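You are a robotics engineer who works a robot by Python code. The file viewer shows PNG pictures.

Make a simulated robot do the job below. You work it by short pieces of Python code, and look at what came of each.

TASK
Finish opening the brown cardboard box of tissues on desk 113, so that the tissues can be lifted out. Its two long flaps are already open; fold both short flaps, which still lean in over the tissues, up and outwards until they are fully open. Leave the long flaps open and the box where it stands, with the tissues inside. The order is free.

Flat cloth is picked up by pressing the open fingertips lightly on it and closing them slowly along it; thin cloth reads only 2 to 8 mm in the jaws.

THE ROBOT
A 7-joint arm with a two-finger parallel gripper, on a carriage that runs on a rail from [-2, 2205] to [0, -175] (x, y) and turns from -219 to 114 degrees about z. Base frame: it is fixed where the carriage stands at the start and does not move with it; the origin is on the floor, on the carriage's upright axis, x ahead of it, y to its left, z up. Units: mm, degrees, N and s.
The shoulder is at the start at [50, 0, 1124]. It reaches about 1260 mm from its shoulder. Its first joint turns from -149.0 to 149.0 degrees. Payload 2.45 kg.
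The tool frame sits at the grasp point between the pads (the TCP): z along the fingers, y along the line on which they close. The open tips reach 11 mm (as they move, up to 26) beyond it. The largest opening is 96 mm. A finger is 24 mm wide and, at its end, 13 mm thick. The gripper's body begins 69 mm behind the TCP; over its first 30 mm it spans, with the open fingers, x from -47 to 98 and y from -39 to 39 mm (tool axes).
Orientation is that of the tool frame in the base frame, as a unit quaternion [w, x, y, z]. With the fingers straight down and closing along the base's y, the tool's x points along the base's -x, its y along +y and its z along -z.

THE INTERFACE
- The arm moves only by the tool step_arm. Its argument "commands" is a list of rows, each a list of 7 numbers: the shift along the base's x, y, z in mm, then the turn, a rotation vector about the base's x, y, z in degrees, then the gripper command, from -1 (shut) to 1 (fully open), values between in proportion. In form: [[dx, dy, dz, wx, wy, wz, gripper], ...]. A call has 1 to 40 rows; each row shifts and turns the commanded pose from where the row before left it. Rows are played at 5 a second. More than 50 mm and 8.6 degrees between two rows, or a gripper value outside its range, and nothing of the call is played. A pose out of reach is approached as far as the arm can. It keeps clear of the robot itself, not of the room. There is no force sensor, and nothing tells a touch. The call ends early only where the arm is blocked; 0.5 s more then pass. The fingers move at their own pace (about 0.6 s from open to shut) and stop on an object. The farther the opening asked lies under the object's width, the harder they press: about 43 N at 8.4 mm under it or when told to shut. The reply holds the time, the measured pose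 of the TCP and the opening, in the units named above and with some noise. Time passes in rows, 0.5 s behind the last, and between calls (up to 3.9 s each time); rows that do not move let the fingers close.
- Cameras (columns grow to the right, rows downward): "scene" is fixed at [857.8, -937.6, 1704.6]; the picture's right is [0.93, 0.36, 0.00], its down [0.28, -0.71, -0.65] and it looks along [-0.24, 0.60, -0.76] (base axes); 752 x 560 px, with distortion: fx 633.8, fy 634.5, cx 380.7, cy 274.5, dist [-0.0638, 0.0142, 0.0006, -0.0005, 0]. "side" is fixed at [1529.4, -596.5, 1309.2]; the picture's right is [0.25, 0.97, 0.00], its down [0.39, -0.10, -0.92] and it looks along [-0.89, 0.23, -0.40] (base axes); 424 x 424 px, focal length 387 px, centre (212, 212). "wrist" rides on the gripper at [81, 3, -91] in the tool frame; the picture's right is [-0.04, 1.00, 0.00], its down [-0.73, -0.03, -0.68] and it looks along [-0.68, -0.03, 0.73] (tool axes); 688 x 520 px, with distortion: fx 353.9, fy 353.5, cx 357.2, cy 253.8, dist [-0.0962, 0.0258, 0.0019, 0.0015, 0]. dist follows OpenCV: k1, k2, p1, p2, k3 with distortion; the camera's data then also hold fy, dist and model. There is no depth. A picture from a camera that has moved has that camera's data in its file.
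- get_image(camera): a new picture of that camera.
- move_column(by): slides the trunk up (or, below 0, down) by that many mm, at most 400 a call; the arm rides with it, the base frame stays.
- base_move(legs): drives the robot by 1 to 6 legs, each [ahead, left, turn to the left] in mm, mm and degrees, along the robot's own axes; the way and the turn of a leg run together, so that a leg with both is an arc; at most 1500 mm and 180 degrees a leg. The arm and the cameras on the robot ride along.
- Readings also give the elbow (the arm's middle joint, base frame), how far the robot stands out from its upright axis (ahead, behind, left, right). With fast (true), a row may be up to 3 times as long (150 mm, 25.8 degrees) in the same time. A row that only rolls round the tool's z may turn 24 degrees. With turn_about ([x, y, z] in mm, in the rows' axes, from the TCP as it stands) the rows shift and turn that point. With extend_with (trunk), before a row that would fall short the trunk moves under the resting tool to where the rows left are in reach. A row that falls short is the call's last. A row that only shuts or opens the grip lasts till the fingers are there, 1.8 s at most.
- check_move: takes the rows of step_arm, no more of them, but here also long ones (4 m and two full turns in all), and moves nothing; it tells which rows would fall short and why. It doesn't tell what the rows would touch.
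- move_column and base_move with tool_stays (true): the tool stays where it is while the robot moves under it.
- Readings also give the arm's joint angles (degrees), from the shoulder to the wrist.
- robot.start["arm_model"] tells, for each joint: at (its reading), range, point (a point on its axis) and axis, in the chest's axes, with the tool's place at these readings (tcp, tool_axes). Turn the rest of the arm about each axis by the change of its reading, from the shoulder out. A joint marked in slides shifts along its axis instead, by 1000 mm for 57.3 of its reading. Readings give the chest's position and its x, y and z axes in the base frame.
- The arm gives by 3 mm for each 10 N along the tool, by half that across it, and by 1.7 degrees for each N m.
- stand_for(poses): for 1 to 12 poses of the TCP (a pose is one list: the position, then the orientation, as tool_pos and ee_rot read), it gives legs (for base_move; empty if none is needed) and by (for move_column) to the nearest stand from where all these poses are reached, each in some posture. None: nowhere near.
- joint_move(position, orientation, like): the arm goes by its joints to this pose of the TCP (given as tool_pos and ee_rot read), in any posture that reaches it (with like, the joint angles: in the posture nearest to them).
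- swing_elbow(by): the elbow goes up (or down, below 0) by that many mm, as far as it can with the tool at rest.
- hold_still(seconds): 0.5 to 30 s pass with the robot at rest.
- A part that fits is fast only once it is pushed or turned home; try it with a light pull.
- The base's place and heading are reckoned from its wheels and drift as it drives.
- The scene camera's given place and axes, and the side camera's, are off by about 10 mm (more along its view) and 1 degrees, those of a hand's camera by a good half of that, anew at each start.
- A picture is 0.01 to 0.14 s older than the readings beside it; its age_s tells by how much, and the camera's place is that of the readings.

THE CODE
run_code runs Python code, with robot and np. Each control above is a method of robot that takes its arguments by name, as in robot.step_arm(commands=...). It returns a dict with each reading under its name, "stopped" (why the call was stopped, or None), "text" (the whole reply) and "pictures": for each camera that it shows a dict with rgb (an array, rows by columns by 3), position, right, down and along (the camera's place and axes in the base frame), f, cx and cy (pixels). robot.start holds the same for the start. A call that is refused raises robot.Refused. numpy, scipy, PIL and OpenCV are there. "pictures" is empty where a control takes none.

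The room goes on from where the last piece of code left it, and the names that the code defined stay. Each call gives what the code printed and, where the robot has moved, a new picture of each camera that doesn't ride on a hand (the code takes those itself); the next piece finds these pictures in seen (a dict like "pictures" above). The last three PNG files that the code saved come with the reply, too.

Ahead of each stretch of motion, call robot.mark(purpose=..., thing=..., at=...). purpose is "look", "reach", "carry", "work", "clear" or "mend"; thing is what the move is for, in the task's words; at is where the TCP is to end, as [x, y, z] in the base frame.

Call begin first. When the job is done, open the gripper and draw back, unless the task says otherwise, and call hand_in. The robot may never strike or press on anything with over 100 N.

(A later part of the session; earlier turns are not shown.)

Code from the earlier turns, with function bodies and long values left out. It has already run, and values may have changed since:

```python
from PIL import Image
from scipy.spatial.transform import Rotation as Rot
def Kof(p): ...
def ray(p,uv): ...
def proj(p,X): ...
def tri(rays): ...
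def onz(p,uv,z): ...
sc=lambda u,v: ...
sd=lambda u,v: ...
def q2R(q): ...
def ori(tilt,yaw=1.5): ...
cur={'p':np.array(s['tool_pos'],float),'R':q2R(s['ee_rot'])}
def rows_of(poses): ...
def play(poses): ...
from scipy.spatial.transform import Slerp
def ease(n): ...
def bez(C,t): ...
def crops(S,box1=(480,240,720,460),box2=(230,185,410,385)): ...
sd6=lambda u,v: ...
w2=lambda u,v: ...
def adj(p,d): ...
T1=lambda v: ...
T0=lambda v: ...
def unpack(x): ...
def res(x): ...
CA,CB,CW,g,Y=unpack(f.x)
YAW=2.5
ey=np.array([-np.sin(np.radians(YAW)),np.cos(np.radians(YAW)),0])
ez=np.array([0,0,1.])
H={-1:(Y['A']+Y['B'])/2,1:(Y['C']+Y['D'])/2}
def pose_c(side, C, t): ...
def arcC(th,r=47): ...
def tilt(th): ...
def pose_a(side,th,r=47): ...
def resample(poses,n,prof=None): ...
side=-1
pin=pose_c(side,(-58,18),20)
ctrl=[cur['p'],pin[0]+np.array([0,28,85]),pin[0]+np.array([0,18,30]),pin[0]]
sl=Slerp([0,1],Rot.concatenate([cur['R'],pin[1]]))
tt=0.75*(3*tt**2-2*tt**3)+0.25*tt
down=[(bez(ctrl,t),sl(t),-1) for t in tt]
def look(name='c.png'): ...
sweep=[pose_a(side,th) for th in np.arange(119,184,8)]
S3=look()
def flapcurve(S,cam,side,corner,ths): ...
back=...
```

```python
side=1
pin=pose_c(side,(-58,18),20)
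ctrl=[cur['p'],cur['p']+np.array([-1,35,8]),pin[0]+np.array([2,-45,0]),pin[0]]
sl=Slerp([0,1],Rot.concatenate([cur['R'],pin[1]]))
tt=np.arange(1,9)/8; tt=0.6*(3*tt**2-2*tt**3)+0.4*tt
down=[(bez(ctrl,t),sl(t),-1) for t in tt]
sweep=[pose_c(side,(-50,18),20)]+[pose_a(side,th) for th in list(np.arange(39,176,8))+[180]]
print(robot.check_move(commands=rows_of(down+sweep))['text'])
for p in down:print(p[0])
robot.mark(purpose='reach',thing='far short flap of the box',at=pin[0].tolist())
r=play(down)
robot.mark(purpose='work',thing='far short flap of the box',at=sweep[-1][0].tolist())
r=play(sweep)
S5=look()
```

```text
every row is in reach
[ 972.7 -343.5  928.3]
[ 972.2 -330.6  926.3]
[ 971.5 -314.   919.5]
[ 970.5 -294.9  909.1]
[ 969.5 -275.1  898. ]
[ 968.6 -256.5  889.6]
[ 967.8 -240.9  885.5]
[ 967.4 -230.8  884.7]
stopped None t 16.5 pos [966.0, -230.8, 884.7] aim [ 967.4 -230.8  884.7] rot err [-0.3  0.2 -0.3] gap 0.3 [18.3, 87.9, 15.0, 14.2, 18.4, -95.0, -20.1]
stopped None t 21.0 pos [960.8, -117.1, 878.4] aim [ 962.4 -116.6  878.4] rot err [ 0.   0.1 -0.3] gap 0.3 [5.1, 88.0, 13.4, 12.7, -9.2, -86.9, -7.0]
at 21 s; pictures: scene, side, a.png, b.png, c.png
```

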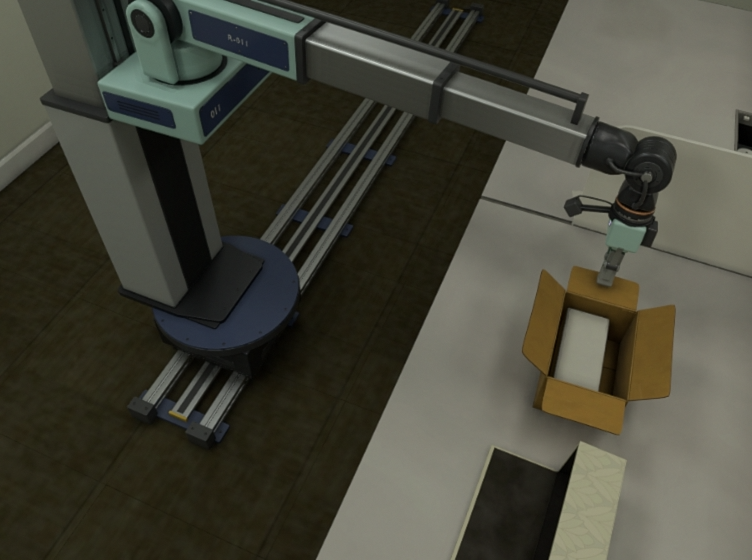

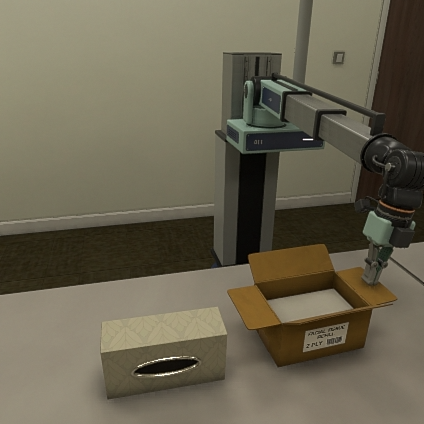

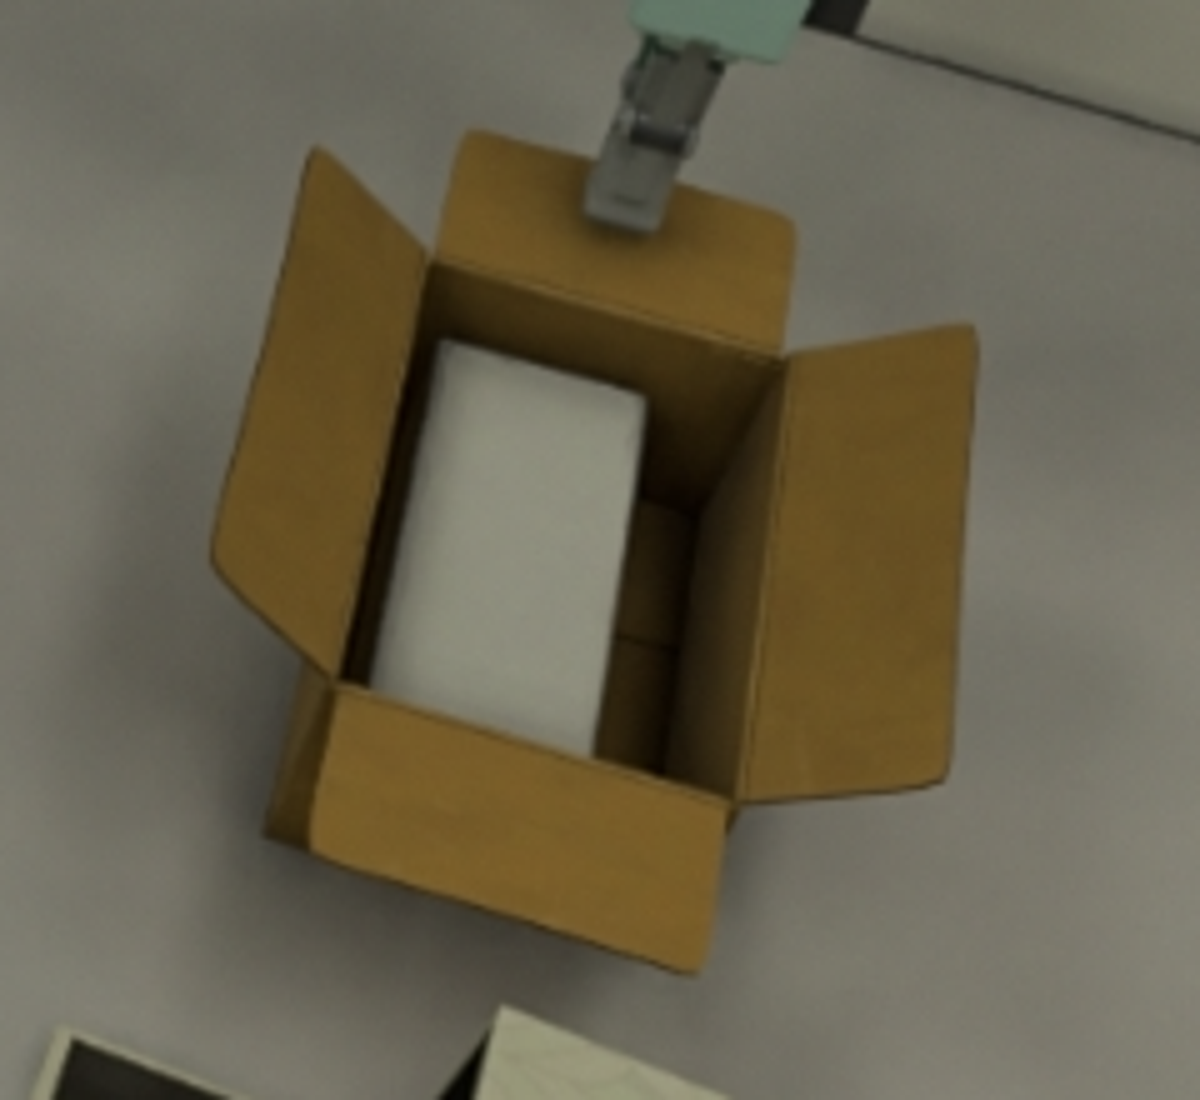

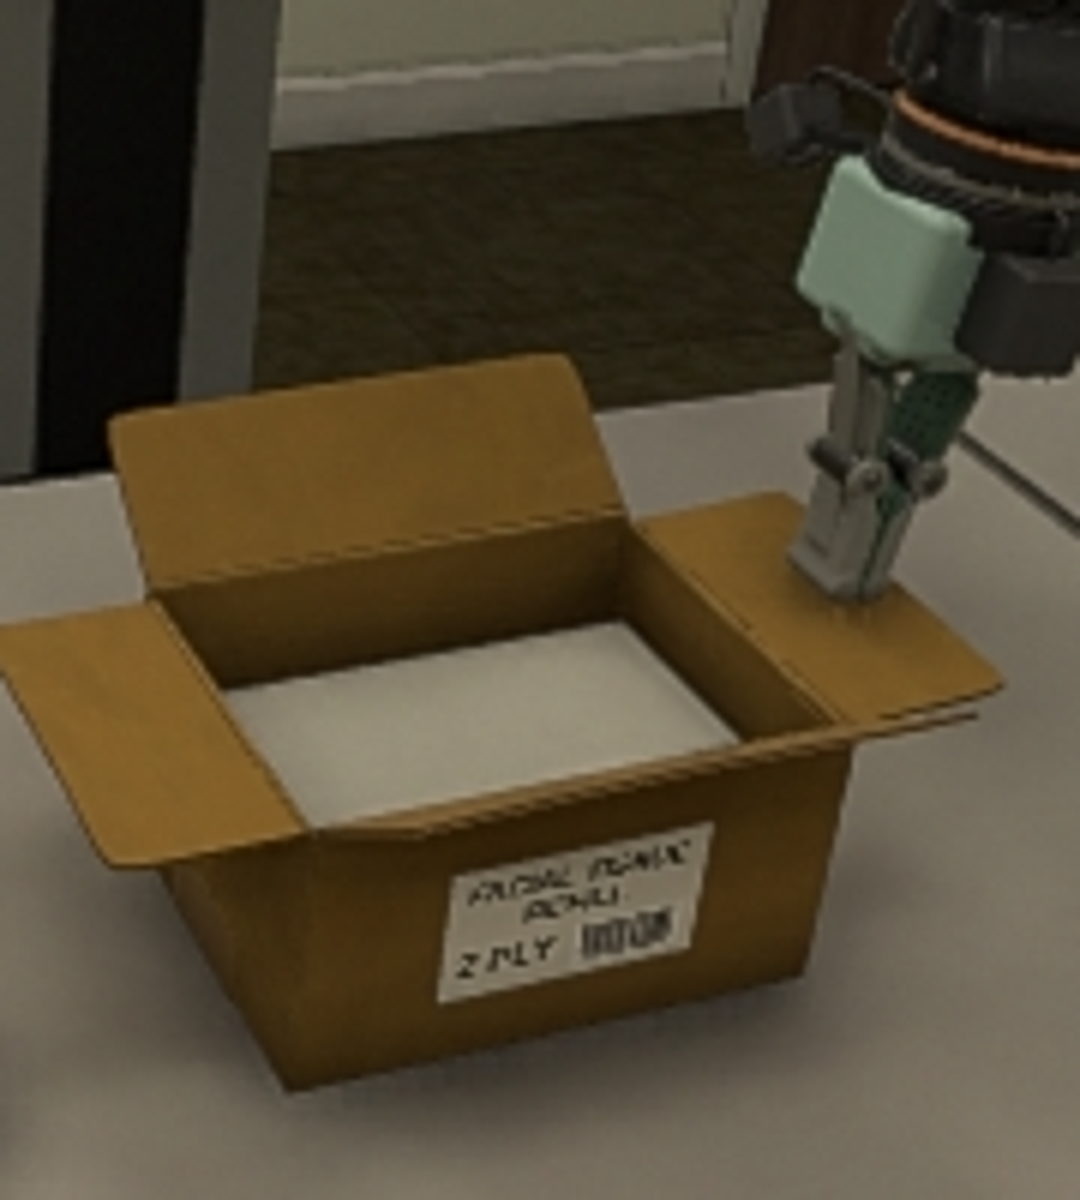

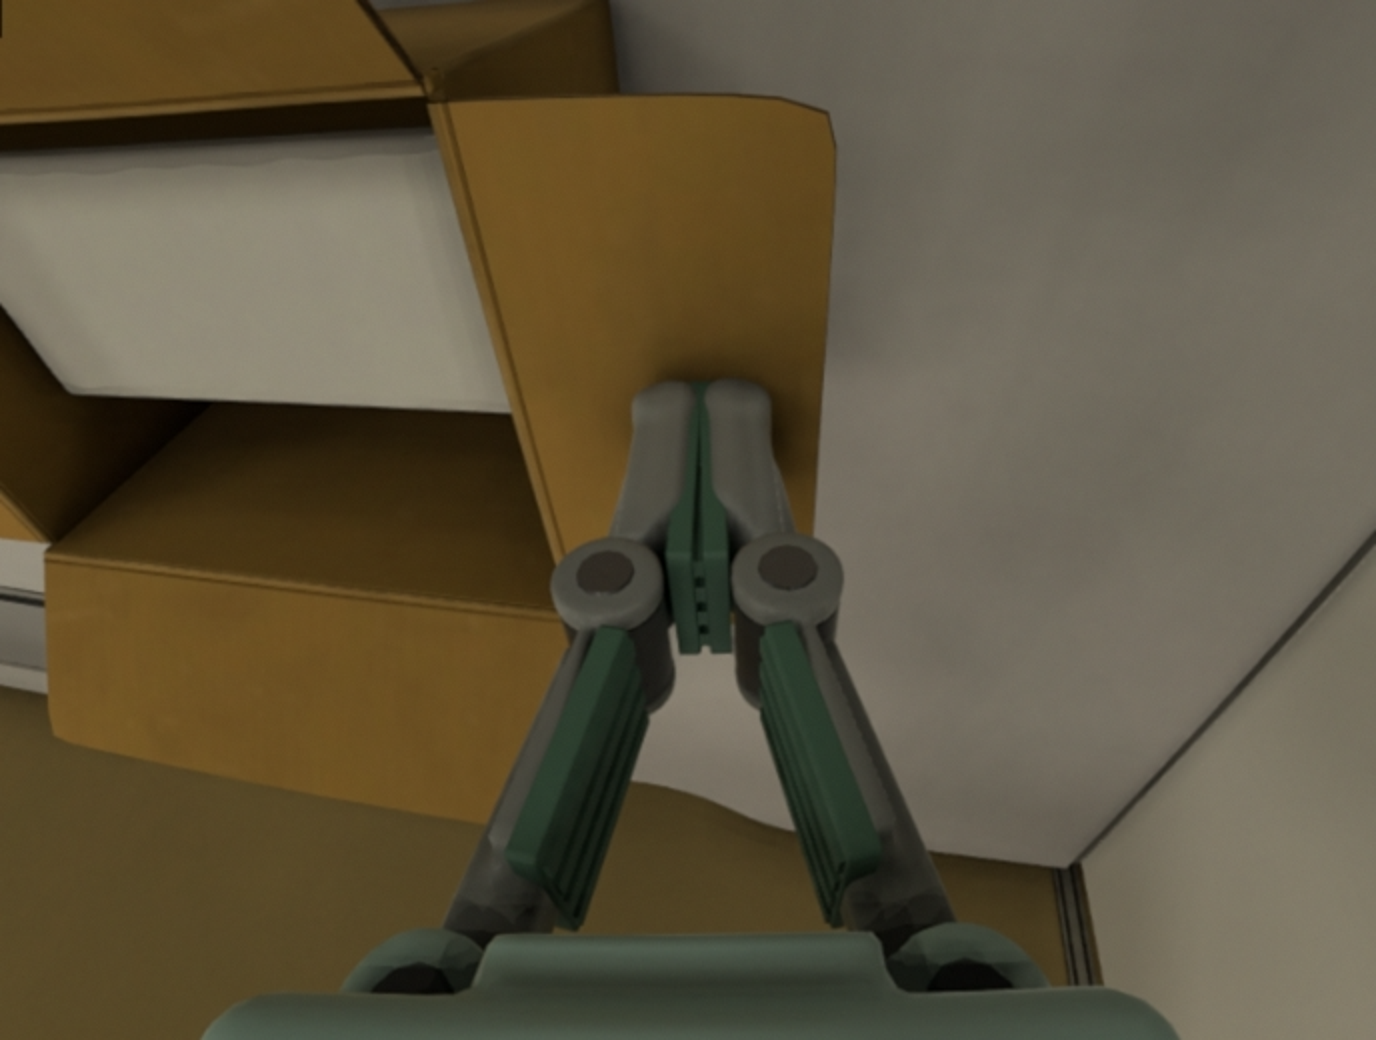

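```python
goal=np.array([860,-125,1060.])
ctrl=[cur['p'],cur['p']+np.array([0,0,120]),goal]
sl=Slerp([0,1],Rot.concatenate([cur['R'],ori(0,YAW)]))
up=[(bez(ctrl,t),sl(t),float(np.clip(-1+(t-0.2)*4,-1,1))) for t in ease(11)]
robot.mark(purpose='clear',thing='far short flap of the box',at=goal.tolist())
r=play(up)
S6=look()
print(flapcurve(S6,'side',1,'C',range(150,201,10)))
```

```text
stopped None t 23.7 pos [860.3, -125.6, 1061.8] aim [ 860. -125. 1060.] rot err [-0.2  0.1 -0.1] gap 95.9 [8.7, 100.7, 11.1, 10.4, -0.2, -100.7, -11.1]
[(150, (1011, 618)), (160, (1016, 642)), (170, (1017, 667)), (180, (1012, 694)), (190, (1003, 722)), (200, (989, 749))]
at 24 s; pictures: scene, side, a.png, b.png, c.png
```

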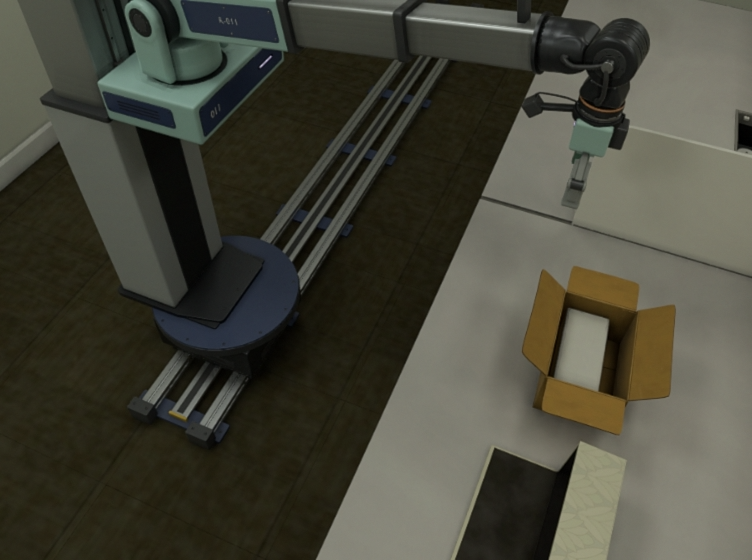

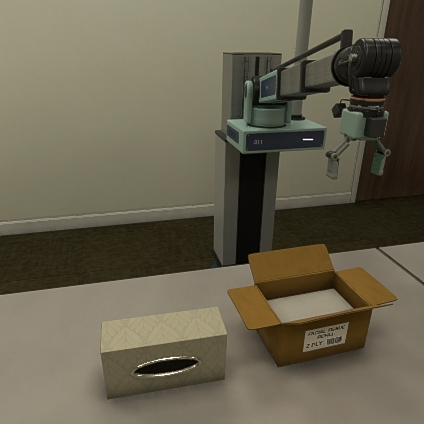

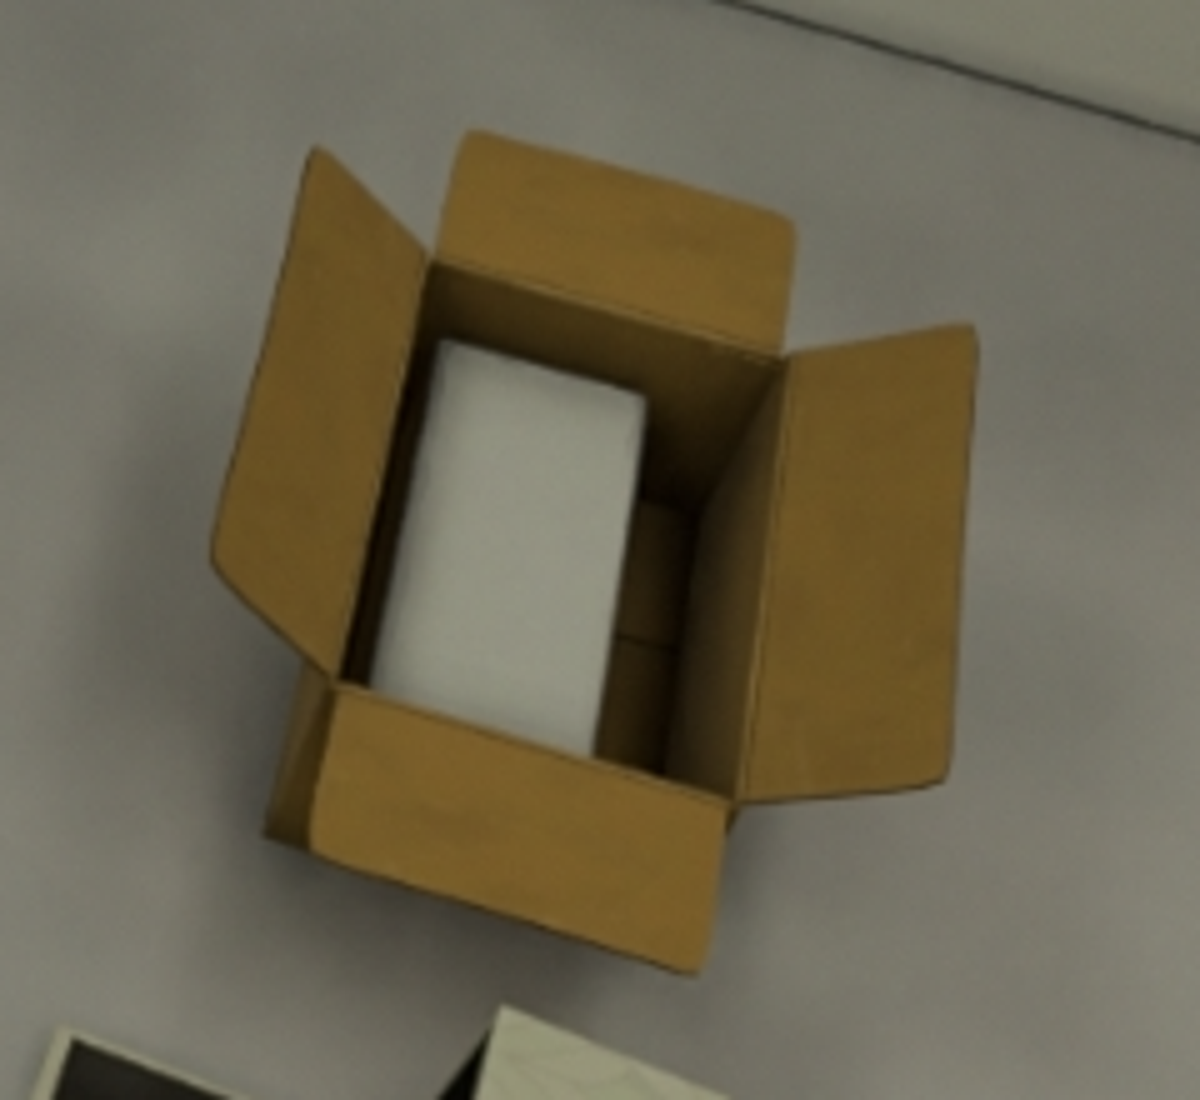

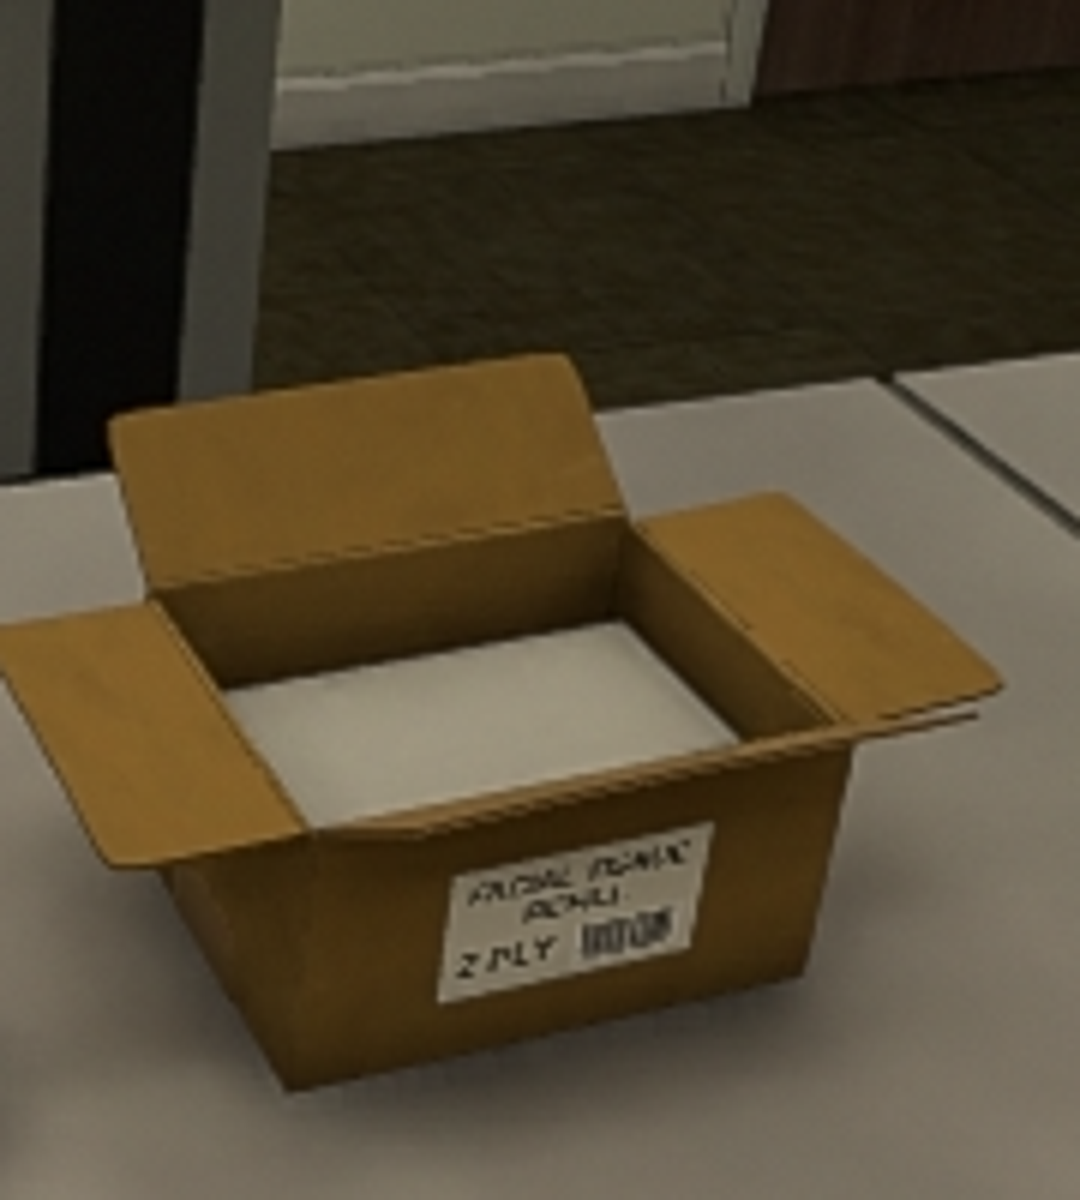

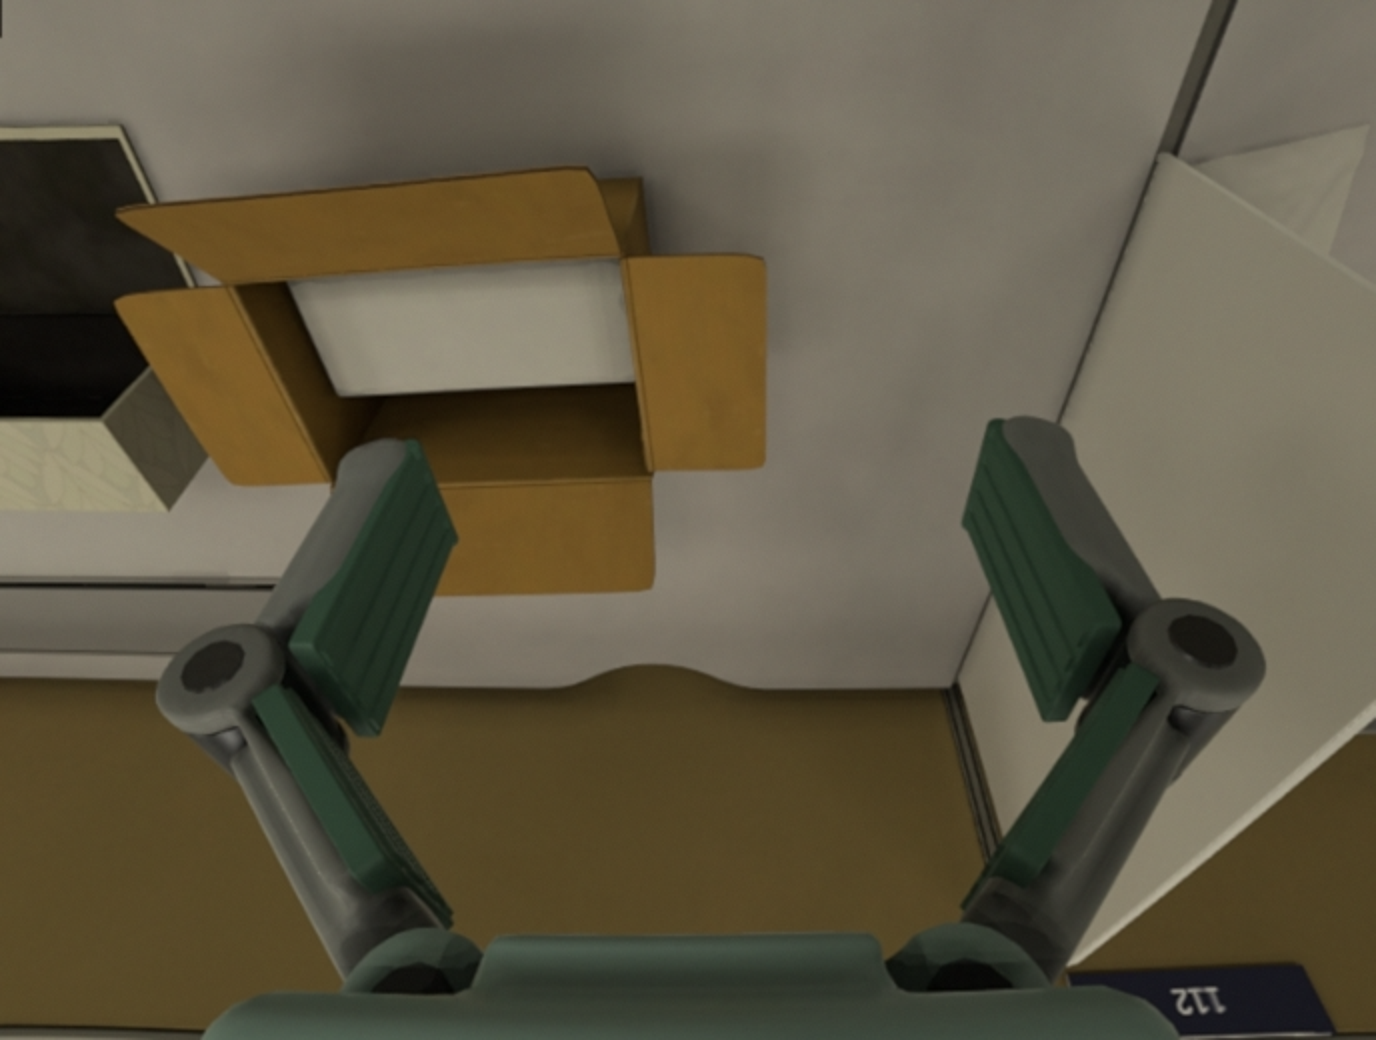

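Request:
hand_in()

```text
Handed in.
```

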